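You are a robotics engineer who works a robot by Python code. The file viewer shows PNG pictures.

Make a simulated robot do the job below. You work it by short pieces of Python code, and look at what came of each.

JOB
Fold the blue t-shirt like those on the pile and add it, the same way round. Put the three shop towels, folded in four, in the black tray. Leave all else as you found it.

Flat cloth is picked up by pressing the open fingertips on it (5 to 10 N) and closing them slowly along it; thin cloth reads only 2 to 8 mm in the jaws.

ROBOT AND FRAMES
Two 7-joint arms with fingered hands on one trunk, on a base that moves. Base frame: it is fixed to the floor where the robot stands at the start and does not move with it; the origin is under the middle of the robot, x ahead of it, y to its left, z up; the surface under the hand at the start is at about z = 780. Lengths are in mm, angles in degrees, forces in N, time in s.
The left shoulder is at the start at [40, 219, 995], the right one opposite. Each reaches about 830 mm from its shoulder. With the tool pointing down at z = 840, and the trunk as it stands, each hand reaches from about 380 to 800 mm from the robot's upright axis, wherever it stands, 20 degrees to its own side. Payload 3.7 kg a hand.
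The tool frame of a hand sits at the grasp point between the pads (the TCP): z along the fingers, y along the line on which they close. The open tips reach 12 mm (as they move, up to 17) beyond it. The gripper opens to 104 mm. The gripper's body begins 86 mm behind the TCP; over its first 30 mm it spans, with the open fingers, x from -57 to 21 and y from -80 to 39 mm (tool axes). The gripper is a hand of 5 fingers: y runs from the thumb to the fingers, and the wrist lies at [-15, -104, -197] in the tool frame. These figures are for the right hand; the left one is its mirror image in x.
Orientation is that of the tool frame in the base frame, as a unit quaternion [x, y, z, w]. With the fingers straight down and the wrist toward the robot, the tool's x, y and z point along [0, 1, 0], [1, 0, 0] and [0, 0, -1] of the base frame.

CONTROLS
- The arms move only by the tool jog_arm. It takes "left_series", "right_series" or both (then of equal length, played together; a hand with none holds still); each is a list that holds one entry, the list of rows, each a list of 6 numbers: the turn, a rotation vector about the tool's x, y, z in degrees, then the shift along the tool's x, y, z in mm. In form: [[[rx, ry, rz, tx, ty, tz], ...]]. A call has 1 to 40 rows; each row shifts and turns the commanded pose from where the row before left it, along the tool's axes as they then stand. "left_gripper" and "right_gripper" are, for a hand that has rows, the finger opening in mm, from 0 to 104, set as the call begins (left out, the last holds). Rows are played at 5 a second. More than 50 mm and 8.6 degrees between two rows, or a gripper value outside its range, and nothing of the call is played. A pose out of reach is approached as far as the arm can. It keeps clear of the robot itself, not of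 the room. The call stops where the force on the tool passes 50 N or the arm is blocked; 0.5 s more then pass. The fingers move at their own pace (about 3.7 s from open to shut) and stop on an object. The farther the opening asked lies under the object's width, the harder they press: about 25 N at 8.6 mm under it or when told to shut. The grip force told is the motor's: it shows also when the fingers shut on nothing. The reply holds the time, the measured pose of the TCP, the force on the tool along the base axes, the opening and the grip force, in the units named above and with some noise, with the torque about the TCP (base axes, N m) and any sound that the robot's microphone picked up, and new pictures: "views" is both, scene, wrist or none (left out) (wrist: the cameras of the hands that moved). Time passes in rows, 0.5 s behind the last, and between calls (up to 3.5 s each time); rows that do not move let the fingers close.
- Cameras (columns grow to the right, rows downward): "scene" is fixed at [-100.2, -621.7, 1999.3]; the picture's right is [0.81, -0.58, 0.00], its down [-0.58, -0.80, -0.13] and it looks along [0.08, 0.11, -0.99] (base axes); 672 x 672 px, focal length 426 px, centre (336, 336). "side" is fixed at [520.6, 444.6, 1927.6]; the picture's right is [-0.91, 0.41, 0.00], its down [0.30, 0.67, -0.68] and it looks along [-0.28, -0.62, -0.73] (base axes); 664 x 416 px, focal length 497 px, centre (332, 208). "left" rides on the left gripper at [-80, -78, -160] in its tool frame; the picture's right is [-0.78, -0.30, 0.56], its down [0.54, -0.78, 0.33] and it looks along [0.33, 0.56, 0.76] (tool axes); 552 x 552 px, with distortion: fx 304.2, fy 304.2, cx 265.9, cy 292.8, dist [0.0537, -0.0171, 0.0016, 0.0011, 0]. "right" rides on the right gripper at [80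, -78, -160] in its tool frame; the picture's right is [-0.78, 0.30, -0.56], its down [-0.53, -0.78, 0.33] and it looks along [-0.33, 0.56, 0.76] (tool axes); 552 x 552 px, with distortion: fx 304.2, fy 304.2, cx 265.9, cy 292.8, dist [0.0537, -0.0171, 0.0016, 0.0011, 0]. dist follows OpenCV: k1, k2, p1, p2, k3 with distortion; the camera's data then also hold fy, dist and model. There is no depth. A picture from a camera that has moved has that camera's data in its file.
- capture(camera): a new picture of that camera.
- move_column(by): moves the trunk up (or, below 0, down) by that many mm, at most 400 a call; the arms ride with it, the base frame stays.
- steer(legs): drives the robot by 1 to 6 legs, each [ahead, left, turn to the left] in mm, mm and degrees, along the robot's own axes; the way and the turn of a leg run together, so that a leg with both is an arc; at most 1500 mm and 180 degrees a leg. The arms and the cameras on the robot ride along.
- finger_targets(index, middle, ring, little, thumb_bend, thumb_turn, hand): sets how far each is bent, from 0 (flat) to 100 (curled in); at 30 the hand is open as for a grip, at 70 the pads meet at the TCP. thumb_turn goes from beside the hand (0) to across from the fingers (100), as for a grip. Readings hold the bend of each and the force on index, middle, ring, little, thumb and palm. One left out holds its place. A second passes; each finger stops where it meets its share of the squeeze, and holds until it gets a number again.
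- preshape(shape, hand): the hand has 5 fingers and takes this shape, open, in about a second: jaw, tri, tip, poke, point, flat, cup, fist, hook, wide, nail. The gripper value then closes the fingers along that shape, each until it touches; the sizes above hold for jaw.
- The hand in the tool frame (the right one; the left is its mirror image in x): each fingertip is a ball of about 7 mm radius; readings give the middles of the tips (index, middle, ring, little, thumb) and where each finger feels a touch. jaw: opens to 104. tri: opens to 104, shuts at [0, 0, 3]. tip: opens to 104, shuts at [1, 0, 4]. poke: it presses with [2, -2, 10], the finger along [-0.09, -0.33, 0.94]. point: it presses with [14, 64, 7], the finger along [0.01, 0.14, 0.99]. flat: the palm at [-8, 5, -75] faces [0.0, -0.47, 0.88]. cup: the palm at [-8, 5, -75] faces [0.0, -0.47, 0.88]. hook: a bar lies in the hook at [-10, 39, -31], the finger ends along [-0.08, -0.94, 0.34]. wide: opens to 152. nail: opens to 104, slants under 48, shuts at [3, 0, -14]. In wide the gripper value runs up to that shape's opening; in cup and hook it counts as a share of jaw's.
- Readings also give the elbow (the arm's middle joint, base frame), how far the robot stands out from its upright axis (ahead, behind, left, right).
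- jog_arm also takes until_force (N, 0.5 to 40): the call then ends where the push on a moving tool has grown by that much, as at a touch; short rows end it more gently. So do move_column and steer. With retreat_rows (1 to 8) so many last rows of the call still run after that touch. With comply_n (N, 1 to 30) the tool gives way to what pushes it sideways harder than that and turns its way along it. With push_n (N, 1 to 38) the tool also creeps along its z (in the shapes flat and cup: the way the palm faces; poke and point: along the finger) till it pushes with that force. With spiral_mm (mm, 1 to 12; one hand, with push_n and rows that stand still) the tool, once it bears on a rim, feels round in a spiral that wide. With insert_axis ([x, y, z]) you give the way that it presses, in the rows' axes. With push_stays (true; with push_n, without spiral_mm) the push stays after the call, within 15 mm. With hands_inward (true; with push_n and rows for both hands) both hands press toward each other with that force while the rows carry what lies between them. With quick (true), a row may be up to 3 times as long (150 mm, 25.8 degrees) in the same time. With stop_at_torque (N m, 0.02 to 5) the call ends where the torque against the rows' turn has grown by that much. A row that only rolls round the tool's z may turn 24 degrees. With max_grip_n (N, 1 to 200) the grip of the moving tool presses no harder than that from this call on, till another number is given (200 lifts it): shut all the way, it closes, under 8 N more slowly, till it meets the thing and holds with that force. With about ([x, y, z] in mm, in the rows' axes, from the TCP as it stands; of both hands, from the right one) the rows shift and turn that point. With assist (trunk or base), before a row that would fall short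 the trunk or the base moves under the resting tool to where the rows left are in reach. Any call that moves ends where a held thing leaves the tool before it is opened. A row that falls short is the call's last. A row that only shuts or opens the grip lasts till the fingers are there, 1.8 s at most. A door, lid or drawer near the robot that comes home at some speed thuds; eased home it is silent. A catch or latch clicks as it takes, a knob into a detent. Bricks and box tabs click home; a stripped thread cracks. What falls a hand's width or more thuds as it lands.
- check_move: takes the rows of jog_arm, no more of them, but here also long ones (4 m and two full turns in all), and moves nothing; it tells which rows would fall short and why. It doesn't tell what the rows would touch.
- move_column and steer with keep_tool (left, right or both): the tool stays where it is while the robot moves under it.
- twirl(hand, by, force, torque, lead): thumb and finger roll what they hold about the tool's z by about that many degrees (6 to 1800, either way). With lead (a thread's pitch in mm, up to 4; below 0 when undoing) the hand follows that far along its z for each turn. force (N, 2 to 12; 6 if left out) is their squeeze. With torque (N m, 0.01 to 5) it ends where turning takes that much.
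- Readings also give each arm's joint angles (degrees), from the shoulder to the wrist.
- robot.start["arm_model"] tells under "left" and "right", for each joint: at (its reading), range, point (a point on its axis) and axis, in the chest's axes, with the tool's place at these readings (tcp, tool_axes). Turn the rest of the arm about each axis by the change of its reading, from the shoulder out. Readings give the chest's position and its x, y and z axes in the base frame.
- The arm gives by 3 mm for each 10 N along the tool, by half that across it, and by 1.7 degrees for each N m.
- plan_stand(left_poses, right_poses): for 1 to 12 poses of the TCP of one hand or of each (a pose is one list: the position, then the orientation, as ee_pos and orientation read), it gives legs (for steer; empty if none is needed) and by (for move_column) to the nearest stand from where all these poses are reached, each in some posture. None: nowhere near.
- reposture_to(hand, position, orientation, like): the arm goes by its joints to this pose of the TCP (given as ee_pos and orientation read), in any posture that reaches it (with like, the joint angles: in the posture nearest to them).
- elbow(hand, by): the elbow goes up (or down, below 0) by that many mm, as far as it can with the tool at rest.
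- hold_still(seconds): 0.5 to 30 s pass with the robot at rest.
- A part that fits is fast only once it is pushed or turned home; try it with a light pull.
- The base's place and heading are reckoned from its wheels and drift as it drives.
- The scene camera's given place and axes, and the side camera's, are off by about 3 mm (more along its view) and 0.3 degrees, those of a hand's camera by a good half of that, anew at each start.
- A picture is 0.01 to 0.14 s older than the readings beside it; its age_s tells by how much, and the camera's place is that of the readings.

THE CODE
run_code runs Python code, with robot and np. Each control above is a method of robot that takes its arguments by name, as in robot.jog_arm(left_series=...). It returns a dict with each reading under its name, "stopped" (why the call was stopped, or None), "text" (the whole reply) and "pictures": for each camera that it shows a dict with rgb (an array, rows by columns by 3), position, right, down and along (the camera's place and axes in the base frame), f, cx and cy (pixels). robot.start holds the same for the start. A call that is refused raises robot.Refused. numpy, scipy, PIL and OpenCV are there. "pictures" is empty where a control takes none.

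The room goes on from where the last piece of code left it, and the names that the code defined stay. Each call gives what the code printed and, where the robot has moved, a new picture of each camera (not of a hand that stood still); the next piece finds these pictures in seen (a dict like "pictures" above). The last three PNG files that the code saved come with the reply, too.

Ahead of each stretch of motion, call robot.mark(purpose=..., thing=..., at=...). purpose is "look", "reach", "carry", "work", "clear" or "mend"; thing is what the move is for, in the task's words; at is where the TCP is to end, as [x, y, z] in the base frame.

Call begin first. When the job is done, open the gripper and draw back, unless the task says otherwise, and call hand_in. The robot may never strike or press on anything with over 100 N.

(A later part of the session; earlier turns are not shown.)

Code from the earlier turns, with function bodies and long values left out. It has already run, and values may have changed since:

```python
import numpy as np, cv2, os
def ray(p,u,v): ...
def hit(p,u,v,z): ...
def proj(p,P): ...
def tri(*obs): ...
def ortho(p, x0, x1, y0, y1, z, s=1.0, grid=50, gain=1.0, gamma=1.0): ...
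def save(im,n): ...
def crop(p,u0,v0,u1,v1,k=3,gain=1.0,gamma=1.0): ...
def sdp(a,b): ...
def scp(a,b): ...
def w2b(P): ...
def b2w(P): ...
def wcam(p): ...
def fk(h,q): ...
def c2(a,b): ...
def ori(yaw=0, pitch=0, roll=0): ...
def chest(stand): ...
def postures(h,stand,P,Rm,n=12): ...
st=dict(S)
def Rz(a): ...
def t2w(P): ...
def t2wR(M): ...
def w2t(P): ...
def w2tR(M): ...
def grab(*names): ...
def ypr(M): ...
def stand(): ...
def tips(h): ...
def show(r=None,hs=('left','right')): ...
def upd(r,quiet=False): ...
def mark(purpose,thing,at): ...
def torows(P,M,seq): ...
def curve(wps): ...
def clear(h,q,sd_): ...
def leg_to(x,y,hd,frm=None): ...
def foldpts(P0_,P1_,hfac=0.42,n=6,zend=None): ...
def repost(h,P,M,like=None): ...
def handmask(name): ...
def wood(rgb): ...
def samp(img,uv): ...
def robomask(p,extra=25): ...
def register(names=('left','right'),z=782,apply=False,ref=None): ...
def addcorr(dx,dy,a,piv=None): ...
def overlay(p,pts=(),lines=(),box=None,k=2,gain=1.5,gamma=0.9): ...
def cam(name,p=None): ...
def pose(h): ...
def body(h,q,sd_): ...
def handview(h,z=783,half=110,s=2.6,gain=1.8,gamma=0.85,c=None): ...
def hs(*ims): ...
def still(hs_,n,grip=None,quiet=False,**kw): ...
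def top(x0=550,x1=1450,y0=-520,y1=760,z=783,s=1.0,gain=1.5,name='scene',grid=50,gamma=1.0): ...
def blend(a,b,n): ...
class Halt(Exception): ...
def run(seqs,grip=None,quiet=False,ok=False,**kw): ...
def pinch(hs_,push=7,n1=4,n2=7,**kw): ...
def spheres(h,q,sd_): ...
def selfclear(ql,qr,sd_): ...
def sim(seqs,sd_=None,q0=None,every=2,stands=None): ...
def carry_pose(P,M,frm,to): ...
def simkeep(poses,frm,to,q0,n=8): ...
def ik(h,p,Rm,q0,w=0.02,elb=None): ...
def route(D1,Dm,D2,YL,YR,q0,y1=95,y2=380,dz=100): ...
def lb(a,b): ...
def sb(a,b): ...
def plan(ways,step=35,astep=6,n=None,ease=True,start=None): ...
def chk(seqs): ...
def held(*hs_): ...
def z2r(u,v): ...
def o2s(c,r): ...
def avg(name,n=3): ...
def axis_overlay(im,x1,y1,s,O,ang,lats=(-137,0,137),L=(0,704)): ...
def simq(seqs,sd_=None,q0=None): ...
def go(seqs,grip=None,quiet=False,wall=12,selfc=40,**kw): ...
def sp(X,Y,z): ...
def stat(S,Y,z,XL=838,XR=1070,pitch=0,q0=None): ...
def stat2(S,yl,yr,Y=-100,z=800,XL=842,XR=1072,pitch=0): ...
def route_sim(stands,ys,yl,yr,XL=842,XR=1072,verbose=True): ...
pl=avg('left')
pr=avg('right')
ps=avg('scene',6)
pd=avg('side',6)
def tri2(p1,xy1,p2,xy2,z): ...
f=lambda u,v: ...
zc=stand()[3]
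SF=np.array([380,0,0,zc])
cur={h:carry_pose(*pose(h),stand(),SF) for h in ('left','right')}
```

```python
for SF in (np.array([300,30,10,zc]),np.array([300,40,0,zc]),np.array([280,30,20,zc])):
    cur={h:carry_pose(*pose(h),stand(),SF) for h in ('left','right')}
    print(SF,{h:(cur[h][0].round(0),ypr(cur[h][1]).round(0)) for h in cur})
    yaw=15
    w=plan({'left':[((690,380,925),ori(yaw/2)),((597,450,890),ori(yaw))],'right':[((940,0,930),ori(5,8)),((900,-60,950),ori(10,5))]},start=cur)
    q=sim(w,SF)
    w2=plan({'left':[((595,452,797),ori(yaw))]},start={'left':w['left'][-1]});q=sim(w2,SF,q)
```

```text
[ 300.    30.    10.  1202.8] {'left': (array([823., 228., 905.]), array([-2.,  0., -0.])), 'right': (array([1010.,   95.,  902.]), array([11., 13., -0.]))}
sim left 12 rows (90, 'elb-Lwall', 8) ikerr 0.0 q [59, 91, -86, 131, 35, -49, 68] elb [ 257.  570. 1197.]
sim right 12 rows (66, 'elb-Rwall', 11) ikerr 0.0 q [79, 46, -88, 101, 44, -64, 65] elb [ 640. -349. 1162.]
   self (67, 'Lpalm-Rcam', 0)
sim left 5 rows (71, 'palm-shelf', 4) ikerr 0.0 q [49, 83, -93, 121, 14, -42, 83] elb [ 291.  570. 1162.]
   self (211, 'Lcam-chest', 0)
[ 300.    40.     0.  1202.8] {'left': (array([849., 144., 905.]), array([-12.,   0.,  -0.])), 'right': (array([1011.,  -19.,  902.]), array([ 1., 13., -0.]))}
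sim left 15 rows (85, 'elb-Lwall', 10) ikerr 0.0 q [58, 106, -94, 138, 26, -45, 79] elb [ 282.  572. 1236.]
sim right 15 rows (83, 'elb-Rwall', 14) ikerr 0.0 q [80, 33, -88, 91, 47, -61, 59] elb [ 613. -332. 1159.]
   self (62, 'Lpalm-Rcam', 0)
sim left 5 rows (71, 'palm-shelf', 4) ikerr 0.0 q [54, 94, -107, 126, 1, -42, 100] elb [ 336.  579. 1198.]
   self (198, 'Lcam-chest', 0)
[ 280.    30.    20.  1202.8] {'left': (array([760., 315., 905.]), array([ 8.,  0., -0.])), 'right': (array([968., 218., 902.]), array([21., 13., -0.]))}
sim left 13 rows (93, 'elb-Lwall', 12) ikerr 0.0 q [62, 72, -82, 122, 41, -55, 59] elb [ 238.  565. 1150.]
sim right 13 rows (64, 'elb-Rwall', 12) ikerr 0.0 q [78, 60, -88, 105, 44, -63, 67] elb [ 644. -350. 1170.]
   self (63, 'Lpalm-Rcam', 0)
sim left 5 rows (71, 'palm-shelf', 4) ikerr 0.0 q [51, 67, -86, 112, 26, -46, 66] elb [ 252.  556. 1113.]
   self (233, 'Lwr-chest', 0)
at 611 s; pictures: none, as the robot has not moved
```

```python
SF=np.array([300,30,10,zc])
mark('reach','red shop towel',[597,450,890])
upd(robot.steer(legs=[leg_to(*SF[:3])]),True)
save(top(700,1200,200,740,833,1.6),'a')
go(plan({'left':[((690,380,925),ori(7)),((600,450,885),ori(12))],'right':[((950,20,930),ori(8,8)),((900,-60,950),ori(10,5))]}),grip={'left':34,'right':34})
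pl=avg('left')
save(crop(pl,150,150,552,552,2.4,1.6),'b')
save(handview('left',807,110,3.5,1.5),'c')
```

```text
sim left 12 rows (91, 'elb-Lwall', 8) ikerr 0.0 q [58, 92, -87, 129, 36, -46, 65] elb [ 259.  569. 1197.]
sim right 12 rows (72, 'elb-Rwall', 11) ikerr 0.0 q [80, 43, -88, 97, 45, -62, 63] elb [ 631. -344. 1162.]
   self (67, 'Lpalm-Rcam', 0)
t 616.9 stand [ 290.9   29.2    8.6 1202.2] out [650.0, 320.0, 600.0, 490.0] 
left [598.8 450.1 884.2] ypr [12.   0.1 -0.2] F [ 0.4 -0.2  0.2] w 33.7 g 0.0 ff [0.1, 0.0, 0.0, 0.1, 0.0, 0.0] elb [ 258.  569. 1201.] q [55, 92, -83, 130, 35, -45, 66]
right [900.  -59.5 949.8] ypr [ 9.7  5.1 -0.2] F [-0.6  0.  -0.3] w 34.4 g 0.1 ff [0.0, 0.1, 0.1, 0.1, 0.0, 0.0] elb [ 631. -344. 1160.] q [80, 43, -88, 98, 45, -63, 63]
at 617 s; pictures: scene, right, left, side, a.png, b.png, c.png
```

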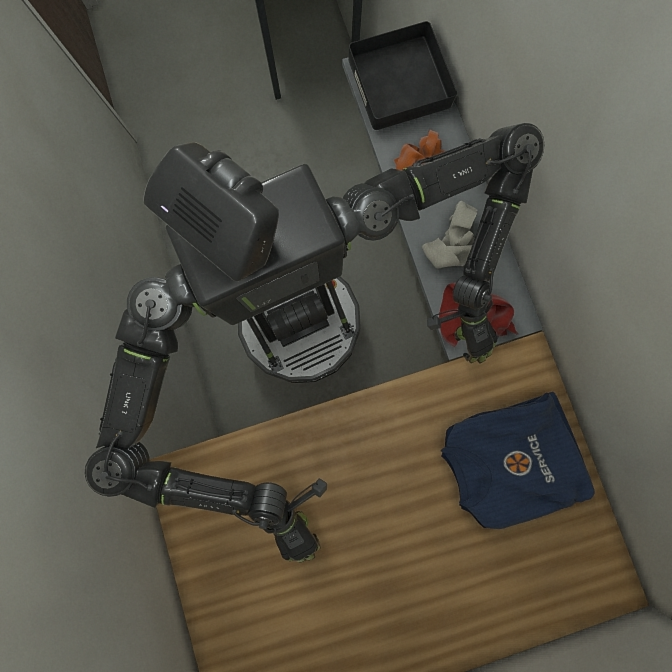

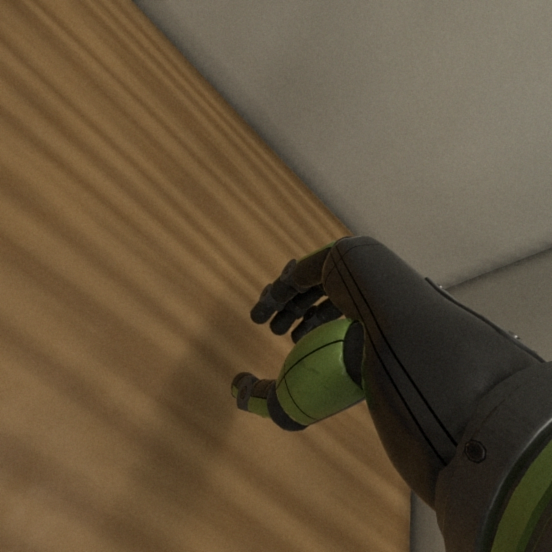

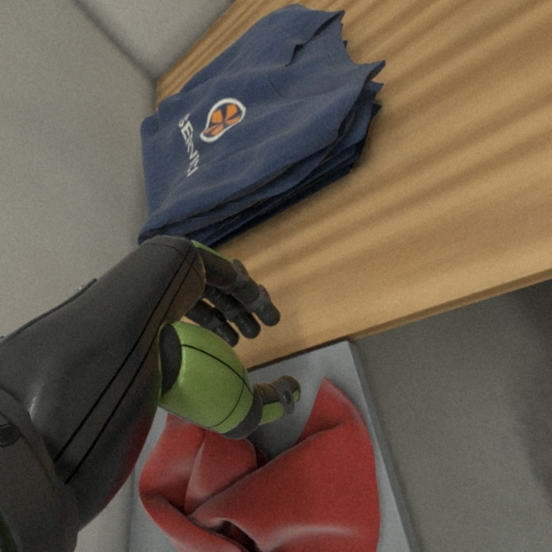

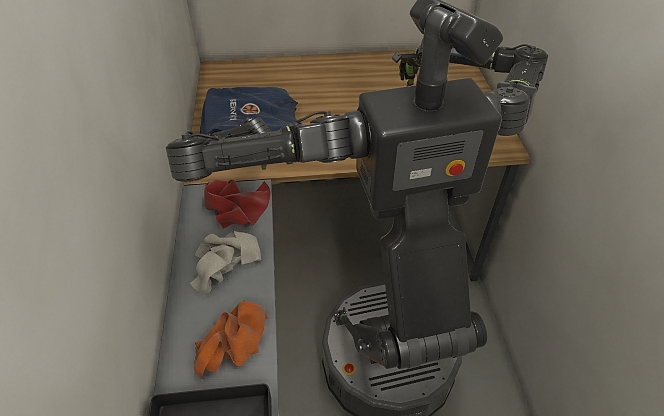

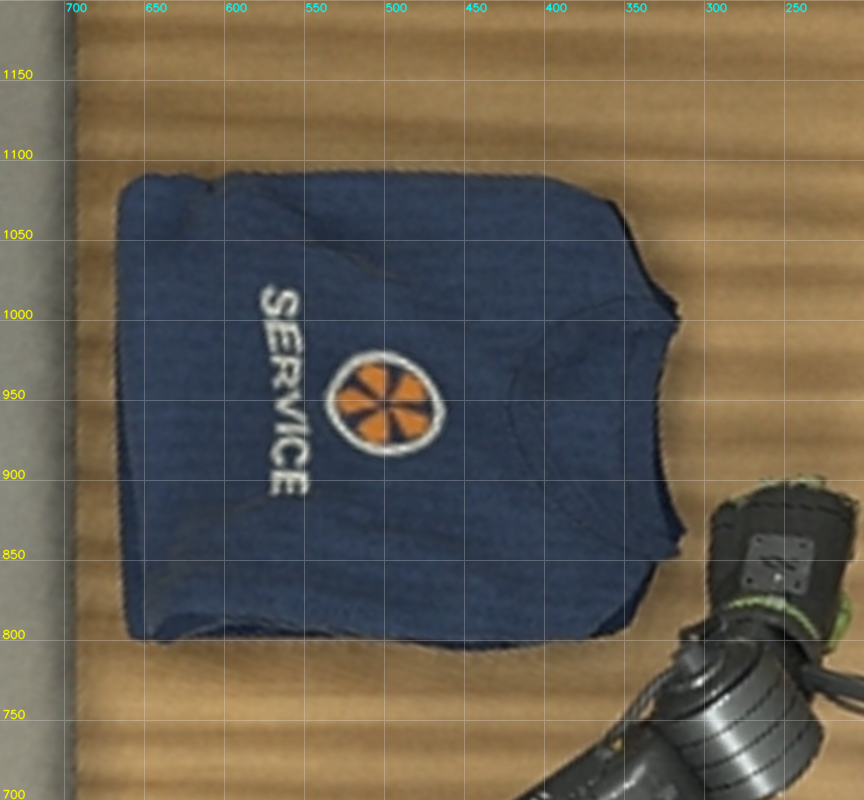

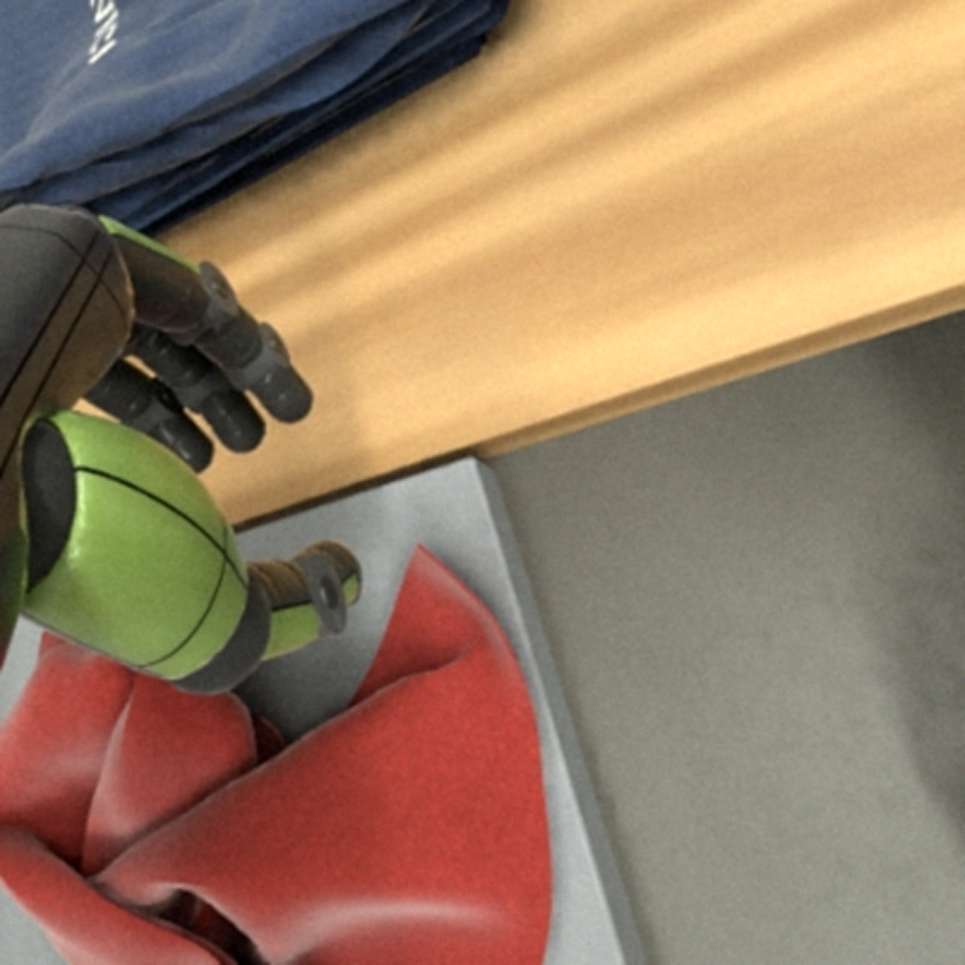

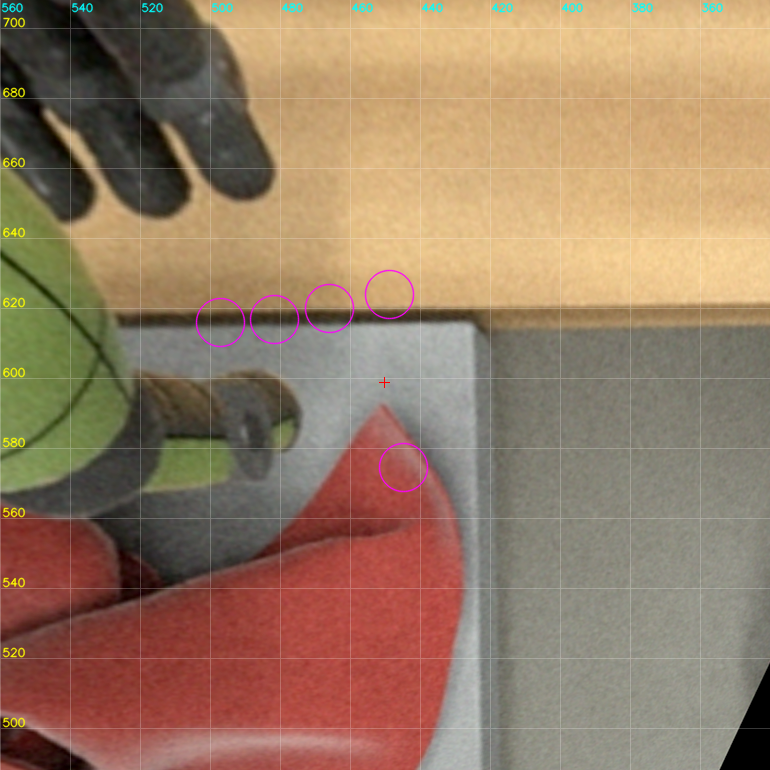

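```python
a=ortho(pl,590,690,390,490,780,6,20,1.5);b=ortho(ps,590,690,390,490,780,6,20,1.7)
save(hs(a,b),'a')
print(hit(pl,150+472/2.4,150+457/2.4,780), hit(pl,150+420/2.4,150+546/2.4,807))
print(tri((pl,150+420/2.4,150+546/2.4),(pd,190+(1367-770)/8,165+128/8)))
print(tri((pl,150+420/2.4,150+546/2.4),(ps,425+207/7,265+572/7)))
```

```text
[623.88061109 432.88572529 780.        ] [591.44148248 450.13629296 807.        ]
(array([589.9, 447.4, 815.2]), [0.5, 0.5])
(array([603. , 469.4, 755.8]), [1.1, 1.1])
at 617 s; pictures: a.png
```

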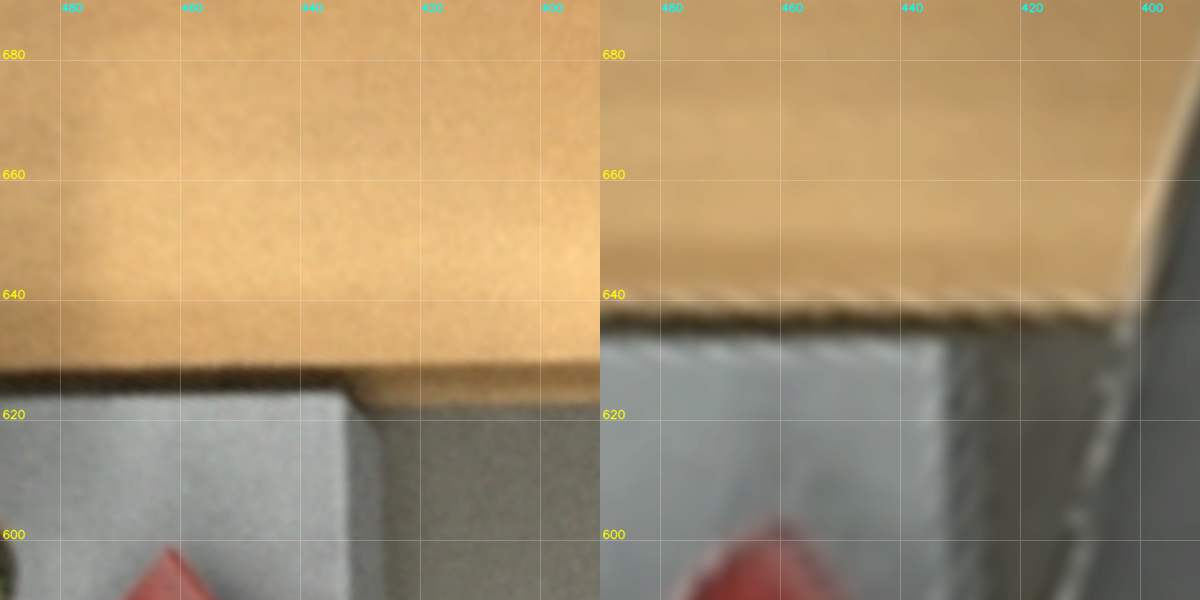

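```python
addcorr(10,-0.5,0)
pl=avg('left');pr=avg('right')
save(np.vstack([ortho(pl,600,680,100,560,781,2.5,20,1.5),ortho(ps,600,680,100,560,781,2.5,20,1.5)]),'a')
save(hs(ortho(pr,750,1450,-520,100,781,1,50,1.5),ortho(pl,750,1450,100,760,781,1,50,1.5)),'b')
```

```text
CORR [ 2.36 -8.63 -0.37]
at 617 s; pictures: a.png, b.png
```

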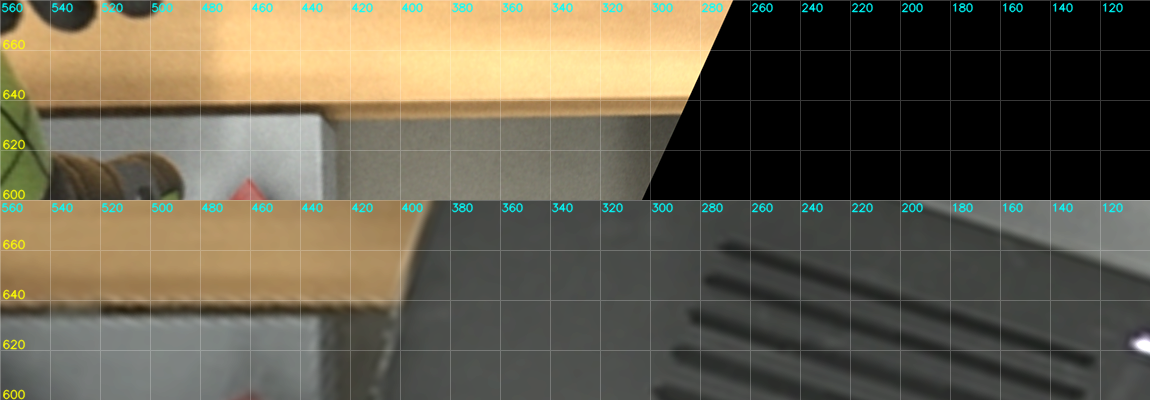

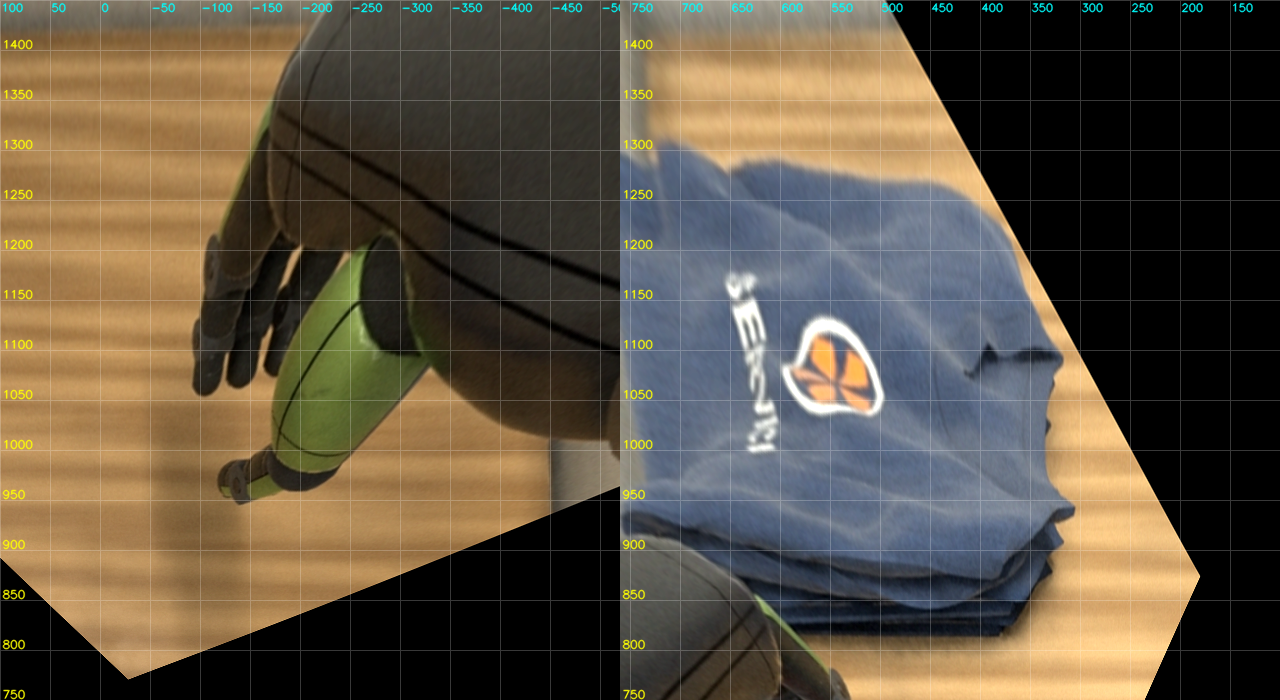

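```python
addcorr(0,0,-0.7,piv=(635,432))
mark('reach','red shop towel',[598,453,795])
go(plan({'left':[((605,453,825),ori(6)),((598,453,801),ori(5))]},step=14),quiet=True)
pinch(['left'],7)
pl=avg('left');save(crop(pl,170,230,400,460,3.5,1.6),'a')
```

```text
CORR [-2.98 -0.87 -1.07]
  > left_touch: [[-9.8, 6.1, 11.8], -, -, -, [-1.5, -10.9, 12.5]]
t 623.3 stand [ 296.    32.8    7.9 1202.6] out [650.0, 320.0, 600.0, 490.0] 
left [598.9 452.8 791.9] ypr [ 5.  -0.   0.2] F [-0.7  0.3  8.4] w 0.0 g 25.2 ff [2.4, 0.0, 0.0, 0.1, 3.0, 0.0] elb [ 295.  574. 1170.] q [45, 85, -89, 119, 15, -33, 75]
right [902.9 -63.9 950.1] ypr [ 9.   5.1 -0.2] F [-0.6 -0.2 -0.4] w 34.4 g 0.0 ff [0.0, 0.0, 0.0, 0.0, 0.1, 0.1] elb [ 632. -345. 1160.] q [80, 43, -88, 98, 45, -64, 63]
at 623 s; pictures: scene, left, side, a.png
```

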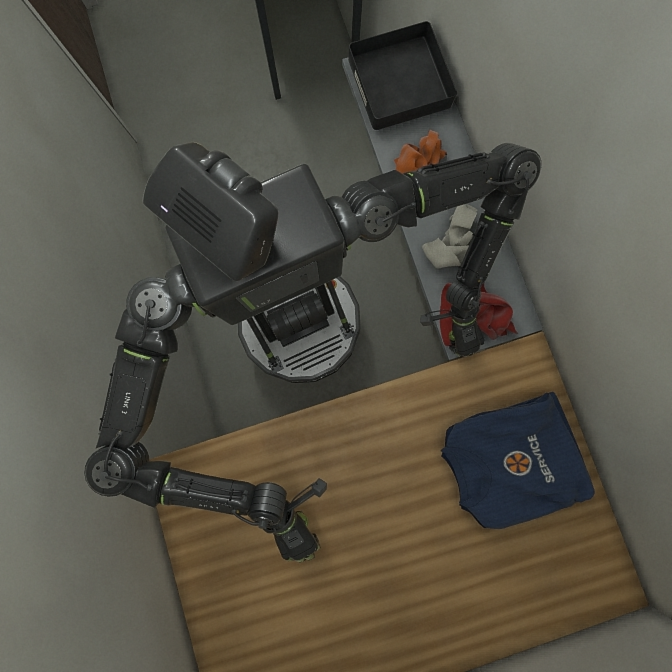

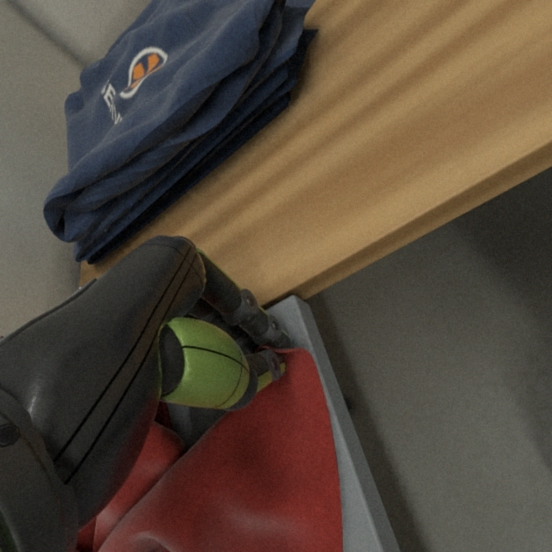

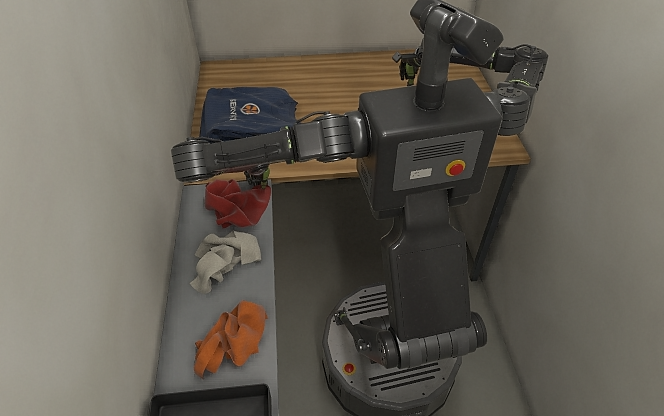

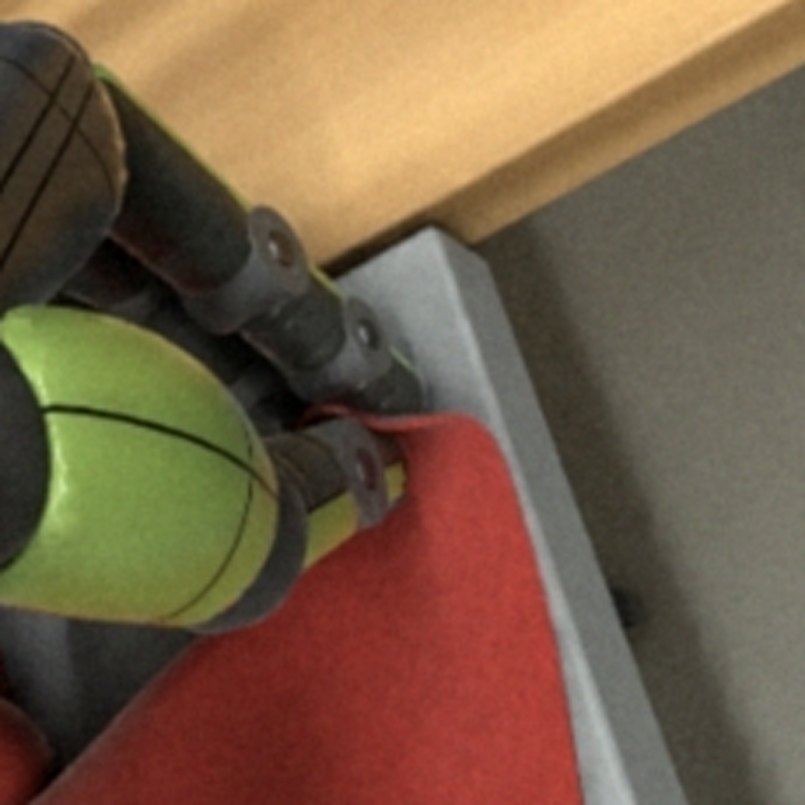

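```python
for pt in (20,40,60):
    w=plan({'left':[((600,470,950),ori(5)),((650,450,1150),ori(0,pt*0.6)),((740,300,1270),ori(-10,pt*0.9)),((820,110,1290),ori(-20,pt))]},step=35)
    print(pt);q=sim(w)
print(chest(stand())[0], fk('left',st['left_joint angles'])[2][1])
```

```text
20
sim left 27 rows (80, 'palm-shelf', 0) ikerr 0.0 q [101, 22, -58, 95, 63, -84, 41] elb [ 581.  399. 1269.]
   self (187, 'Lwr-head', 22)
40
sim left 27 rows (80, 'palm-shelf', 0) ikerr 0.0 q [92, 29, -58, 112, 43, -72, 52] elb [ 568.  435. 1223.]
   self (158, 'Lwr-head', 22)
60
sim left 27 rows (80, 'palm-shelf', 0) ikerr 0.0 q [84, 35, -63, 122, 14, -59, 68] elb [ 550.  459. 1182.]
   self (145, 'Lwr-head', 24)
[ 295.95938561   32.8432908  1202.6       ] [3.96608825e+01 2.21300042e+02 1.19294795e-01]
at 623 s; pictures: none, as the robot has not moved
```

```python
mark('carry','red shop towel',[820,110,1290])
go(plan({'left':[((600,470,950),ori(5)),((630,470,1130),ori(0,20)),((690,420,1270),ori(-5,35))]},step=32))
save(crop(grab('side')[0],140,40,400,260,3.5,1.6),'a')
```

```text
sim left 20 rows (78, 'palm-shelf', 0) ikerr 0.0 q [77, 89, -38, 125, 80, -57, 30] elb [ 282.  574. 1213.]
   self (209, 'Lcam-head', 19)
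t 627.7 stand [ 296.    32.8    7.9 1203. ] out [650.0, 310.0, 600.0, 490.0] 
left [ 690.4  420.4 1267.4] ypr [-4.9 34.8 -0.3] F [0.7 0.4 0. ] w 0.0 g 24.6 ff [0.0, 0.1, 0.1, 0.0, 0.0, 0.1] elb [ 278.  574. 1216.] q [73, 90, -35, 126, 80, -56, 31]
right [903.3 -63.4 950. ] ypr [ 9.   5.1 -0.2] F [-0.9  0.  -0.2] w 34.4 g 0.1 ff [0.0, 0.0, 0.0, 0.1, 0.0, 0.0] elb [ 631. -345. 1161.] q [80, 43, -88, 98, 45, -64, 63]
at 628 s; pictures: scene, left, side, a.png
```

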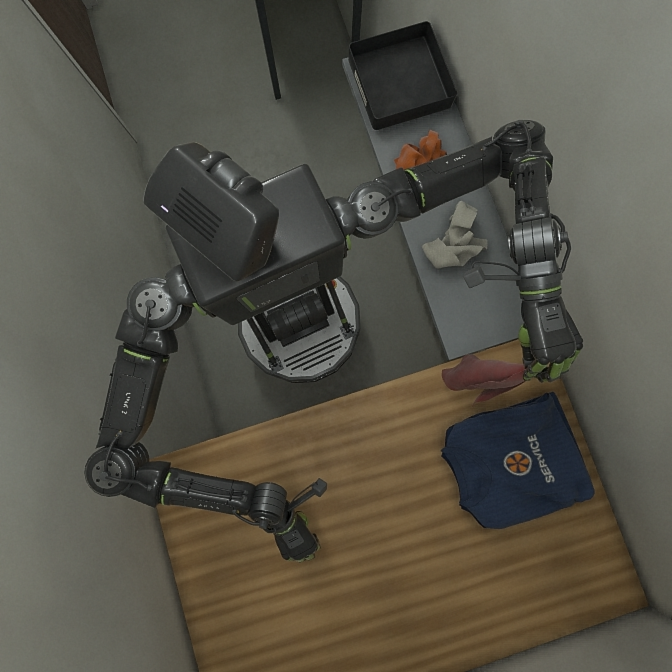

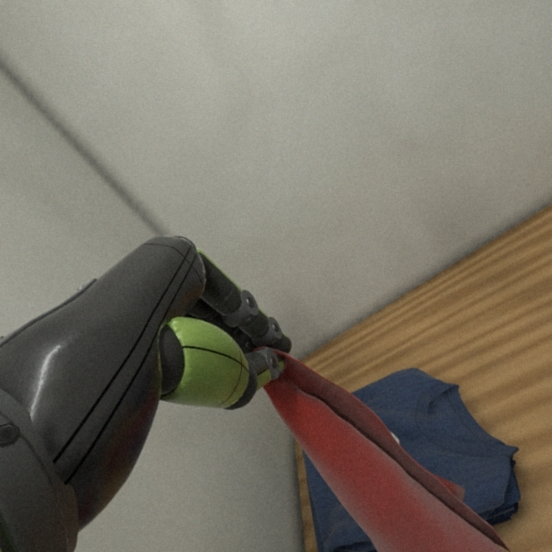

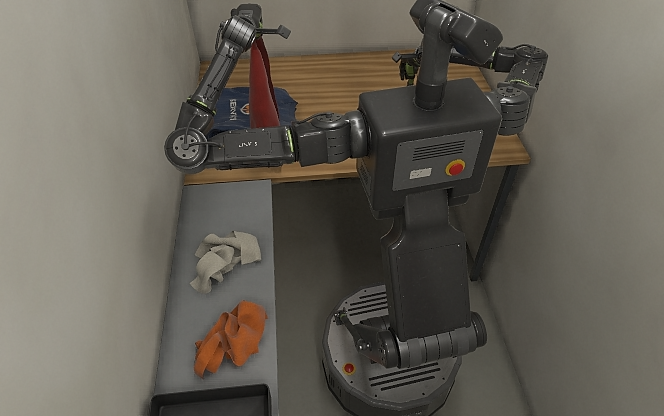

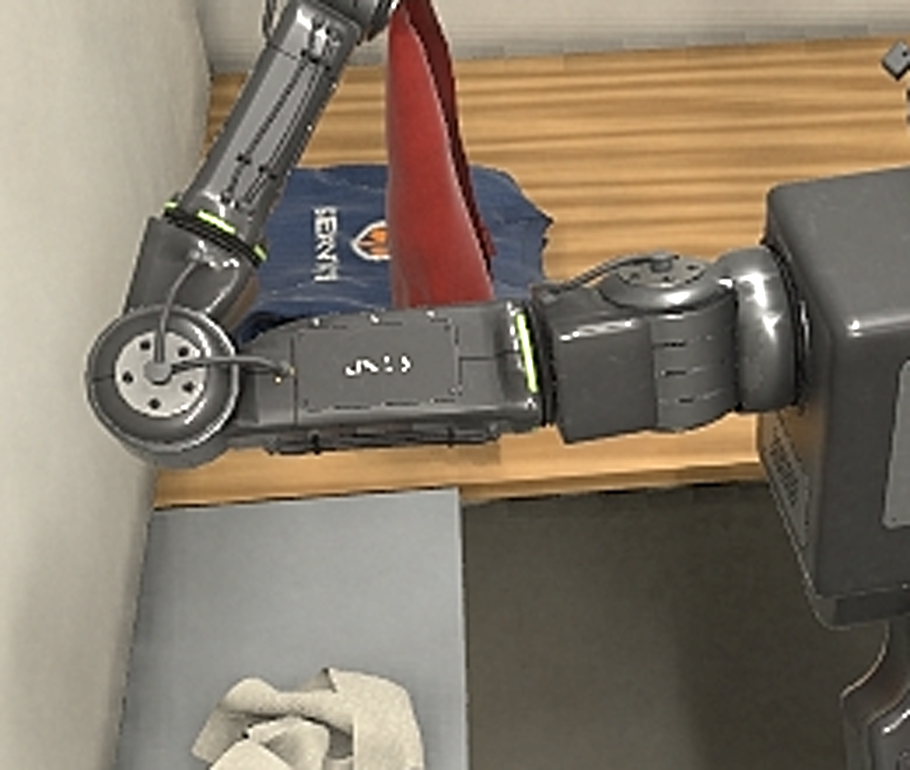

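```python
ps=avg('scene',4);pl=avg('left');pd=avg('side',4)
save(hs(crop(ps,430,330,550,420,7,1.8),crop(pl,240,320,552,552,2.6,1.8)),'a')
for z in (780,800,850,900,950,1000): print(z,hit(ps,443,372,z).round(0),hit(ps,477,402,z).round(0),hit(ps,476,357,z).round(0))
print(tri((ps,477,402),(pl,463,490)),tri((ps,477,402),(pd,140+495/3.5,40+255/3.5)))
```

```text
780 [662. 405. 780.] [771. 468. 780.] [650. 510. 780.]
800 [661. 400. 800.] [769. 462. 800.] [650. 503. 800.]
850 [660. 387. 850.] [763. 447. 850.] [649. 486. 850.]
900 [658. 375. 900.] [756. 432. 900.] [648. 469. 900.]
950 [656. 362. 950.] [750. 416. 950.] [647. 452. 950.]
1000 [ 655.  349. 1000.] [ 744.  401. 1000.] [ 645.  435. 1000.]
(array([742.8, 397.6, 994.1]), [5.4, 5.4]) (array([743.4, 392. , 973.2]), [16.8, 16.8])
at 631 s; pictures: a.png
```

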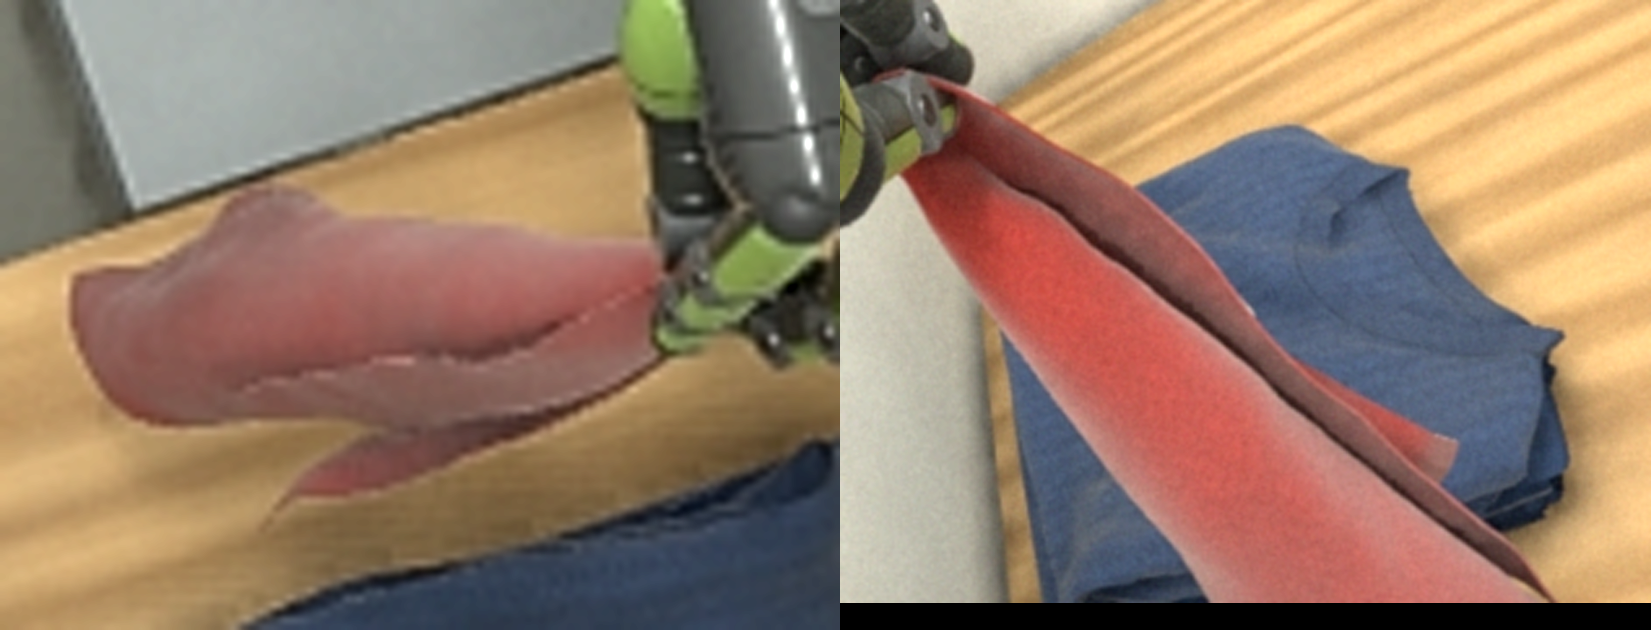

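```python
for yl,pl_,yr,rl in ((-45,35,0,70),(-60,30,0,70),(-45,35,15,70),(-45,35,0,55)):
    w=plan({'left':[((730,260,1285),ori((yl-5)/2,35)),((790,120,1285),ori(yl,pl_))],'right':[((870,-80,970),ori((yr+9)/2,3,rl/2)),((830,-70,1000),ori(yr,0,rl))]},step=25)
    print(yl,pl_,yr,rl);q=sim(w)
```

```text
-45 35 0 70
sim left 16 rows (87, 'elb-Lwall', 0) ikerr 0.0 q [86, 35, -48, 105, 77, -60, 17] elb [ 547.  463. 1199.]
sim right 16 rows (-34, 'elb-Rwall', 14) ikerr 0.0 q [40, 66, -57, 106, 113, -11, 32] elb [ 503. -444. 1102.]
   self (151, 'Lcam-head', 8)
-60 30 0 70
sim left 16 rows (87, 'elb-Lwall', 0) ikerr 0.0 q [87, 31, -46, 92, 97, -67, -7] elb [ 562.  444. 1204.]
sim right 16 rows (-34, 'elb-Rwall', 14) ikerr 0.0 q [40, 66, -57, 106, 113, -11, 32] elb [ 503. -444. 1102.]
   self (167, 'Lcam-head', 8)
-45 35 15 70
sim left 16 rows (87, 'elb-Lwall', 0) ikerr 0.0 q [86, 35, -48, 105, 77, -60, 17] elb [ 547.  463. 1199.]
sim right 16 rows (-17, 'elb-Rwall', 12) ikerr 0.0 q [41, 60, -51, 92, 136, -35, 4] elb [ 525. -423. 1083.]
   self (151, 'Lcam-head', 8)
-45 35 0 55
sim left 16 rows (87, 'elb-Lwall', 0) ikerr 0.0 q [86, 35, -48, 105, 77, -60, 17] elb [ 547.  463. 1199.]
sim right 16 rows (-32, 'elb-Rwall', 15) ikerr 0.0 q [64, 69, -78, 111, 70, -19, 74] elb [ 524. -446. 1149.]
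   self (151, 'Lcam-head', 8)
at 631 s; pictures: none, as the robot has not moved
```

```python
for (xl,yl_),yl,yr,rl in (((790,230),-45,0,70),((790,230),-45,15,70),((820,220),-45,15,70),((820,220),-45,0,55),((820,220),-45,25,60)):
    w=plan({'left':[((735,330,1285),ori((yl-5)/2,35)),((xl,yl_,1300),ori(yl,35))],'right':[((880,20,970),ori((yr+9)/2,3,rl/2)),((xl+40,yl_-150,1010),ori(yr,0,rl))]},step=25)
    print(xl,yl_,yl,yr,rl);q=sim(w)
```

```text
790 230 -45 0 70
sim left 15 rows (87, 'elb-Lwall', 0) ikerr 0.0 q [84, 47, -41, 99, 94, -63, -1] elb [ 500.  508. 1194.]
sim right 15 rows (46, 'elb-Rwall', 12) ikerr 0.0 q [45, 44, -59, 108, 36, -24, 103] elb [ 571. -357. 1043.]
   self (203, 'Lcam-head', 4)
790 230 -45 15 70
sim left 15 rows (87, 'elb-Lwall', 0) ikerr 0.0 q [84, 47, -41, 99, 94, -63, -1] elb [ 500.  508. 1194.]
sim right 15 rows (51, 'elb-Rwall', 12) ikerr 0.0 q [53, 44, -64, 96, 101, -21, 40] elb [ 590. -354. 1067.]
   self (203, 'Lcam-head', 4)
820 220 -45 15 70
sim left 15 rows (87, 'elb-Lwall', 0) ikerr 0.0 q [85, 42, -43, 93, 92, -62, -3] elb [ 520.  491. 1197.]
sim right 15 rows (55, 'elb-Rwall', 8) ikerr 0.0 q [52, 41, -58, 88, 107, -27, 30] elb [ 595. -340. 1057.]
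   self (202, 'Lcam-head', 4)
820 220 -45 0 55
sim left 13 rows (87, 'elb-Lwall', 0) ikerr 0.0 q [85, 42, -43, 93, 92, -62, -3] elb [ 520.  491. 1197.]
sim right 13 rows (57, 'elb-Rwall', 12) ikerr 0.0 q [62, 44, -70, 104, 46, -35, 95] elb [ 607. -351. 1095.]
   self (201, 'Lcam-head', 4)
820 220 -45 25 60
sim left 14 rows (87, 'elb-Lwall', 0) ikerr 0.0 q [85, 42, -43, 93, 92, -62, -3] elb [ 520.  491. 1197.]
sim right 14 rows (64, 'elb-Rwall', 6) ikerr 0.0 q [59, 38, -61, 81, 110, -41, 21] elb [ 618. -324. 1080.]
   self (202, 'Lcam-head', 4)
at 631 s; pictures: none, as the robot has not moved
```

```python
w=plan({'left':[((730,320,1290),ori(-25,35)),((810,215,1295),ori(-45,35))],'right':[((885,10,970),ori(15,3,30)),((850,60,1010),ori(20,0,60))]},step=20,astep=5)
go(w)
pr=avg('right');pl=avg('left');ps=avg('scene',4)
save(hs(crop(pr,0,0,552,552,1.5,1.7),crop(pl,0,0,552,552,1.5,1.7)),'a')
```

```text
sim left 16 rows (87, 'elb-Lwall', 0) ikerr 0.0 q [84, 43, -42, 96, 91, -62, -1] elb [ 516.  495. 1193.]
sim right 16 rows (57, 'elb-Rwall', 10) ikerr 0.0 q [60, 43, -65, 89, 104, -33, 31] elb [ 606. -349. 1088.]
   self (192, 'Lcam-head', 6)
t 635.1 stand [ 296.    32.8    7.9 1202.2] out [620.0, 310.0, 510.0, 500.0] 
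left [ 809.9  214.8 1293.9] ypr [-44.7  35.    0.6] F [-0.1  1.   0.6] w 0.0 g 25.2 ff [0.1, 0.0, 0.1, 0.1, 0.1, 0.0] elb [ 515.  497. 1193.] q [84, 43, -42, 98, 91, -62, 0]
right [ 850.4   60.  1010.7] ypr [20.2  0.2 60.2] F [-0.4 -0.4 -0.5] w 34.4 g 0.0 ff [0.0, 0.0, 0.0, 0.1, 0.0, 0.0] elb [ 606. -353. 1093.] q [61, 44, -66, 90, 105, -32, 31]
at 638 s; pictures: scene, right, left, side, a.png
```

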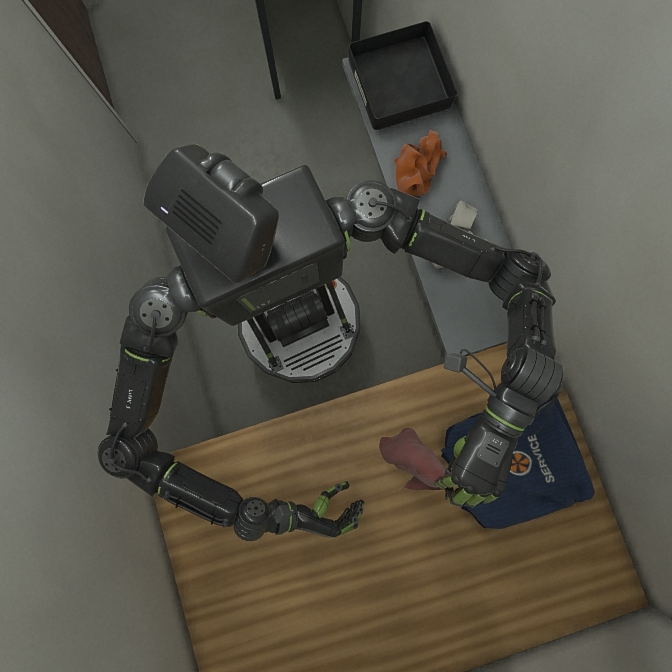

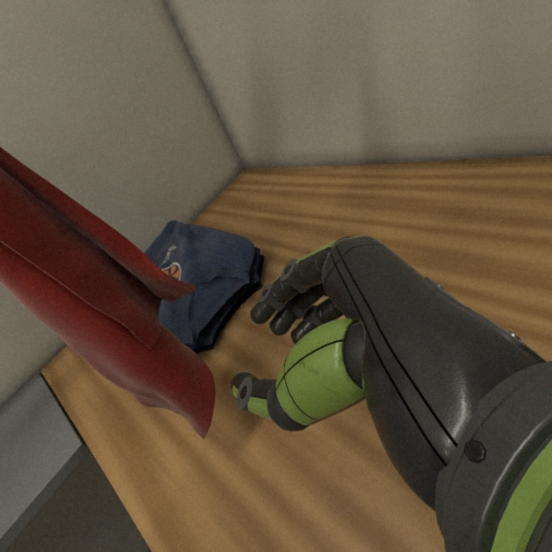

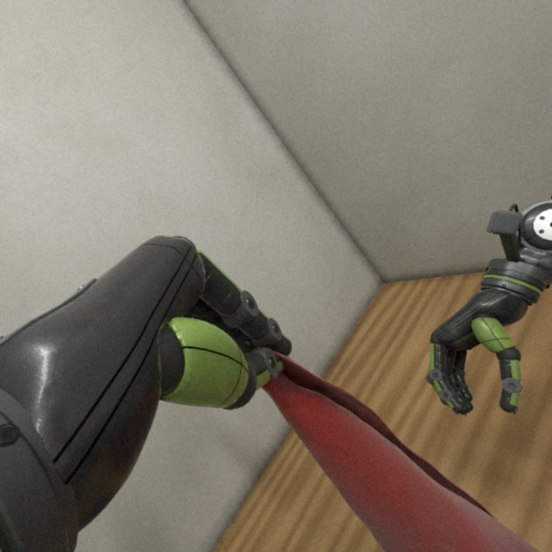

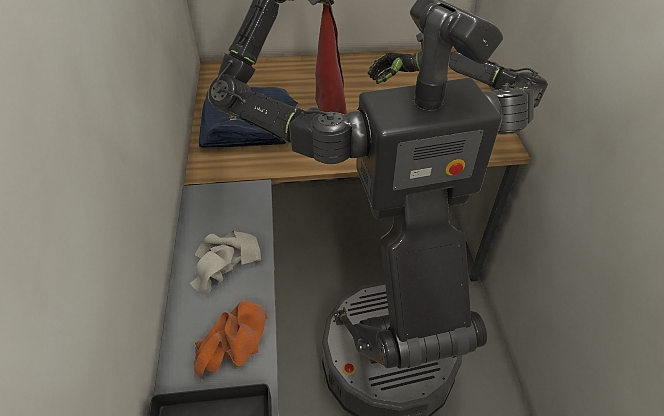

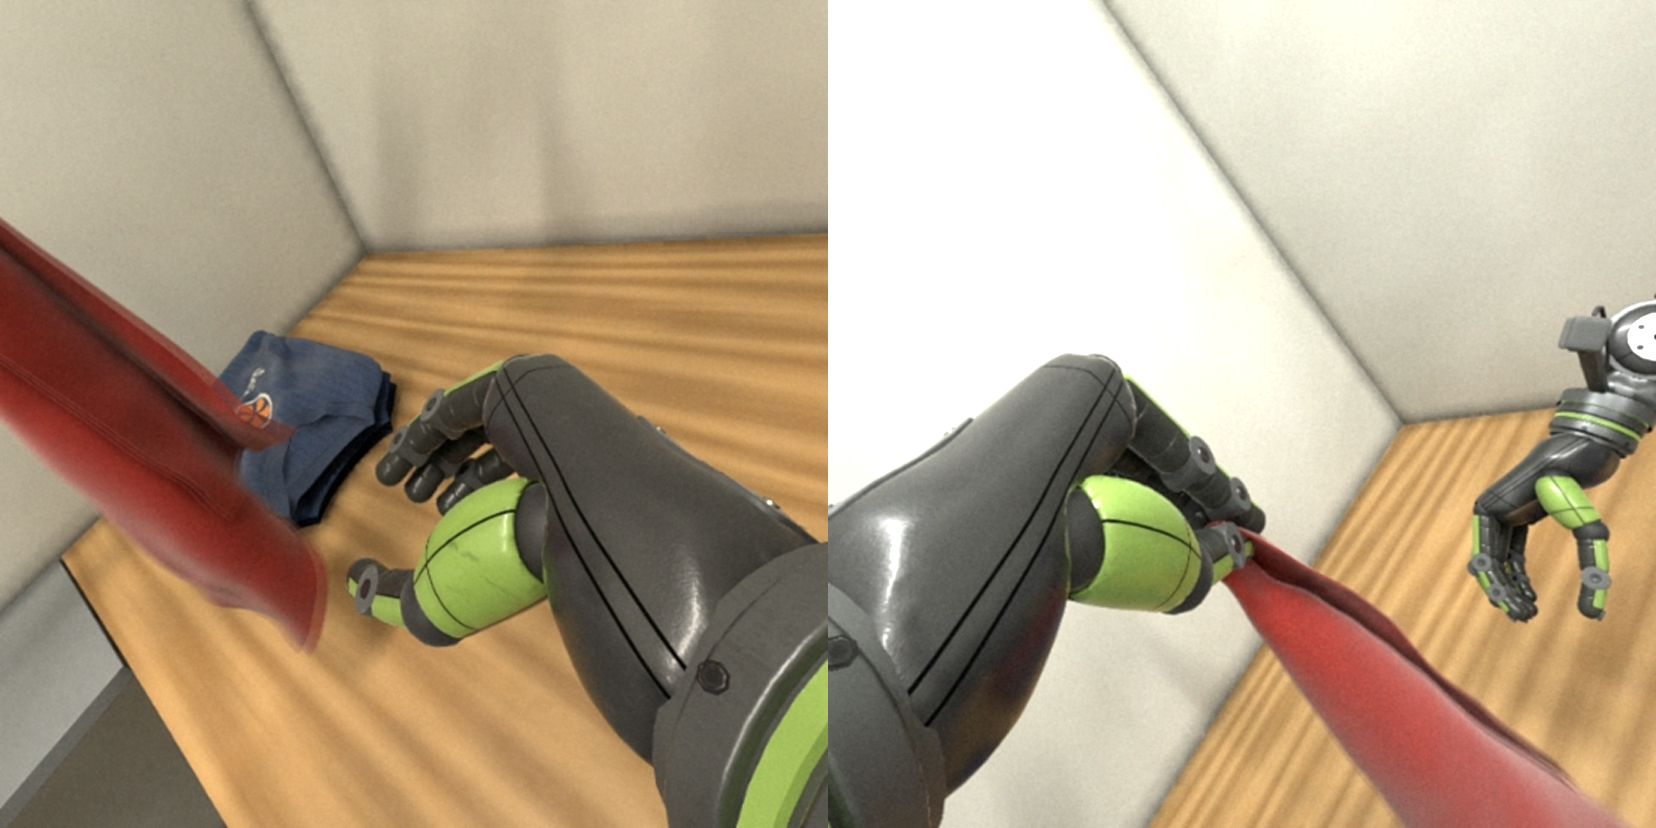

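```python
pr,ps,pl,pd=grab('right','scene','left','side')
pr2,=grab('right')
print(np.abs(pr['rgb'][250:450,100:230].astype(int)-pr2['rgb'][250:450,100:230]).mean())
save(hs(crop(pr,60,220,260,460,4,2.2),crop(ps,365,410,465,510,9,1.8)),'a')
save(crop(pd,290,0,370,130,7,1.8),'b')
```

```text
5.291602564102564
at 639 s; pictures: a.png, b.png
```

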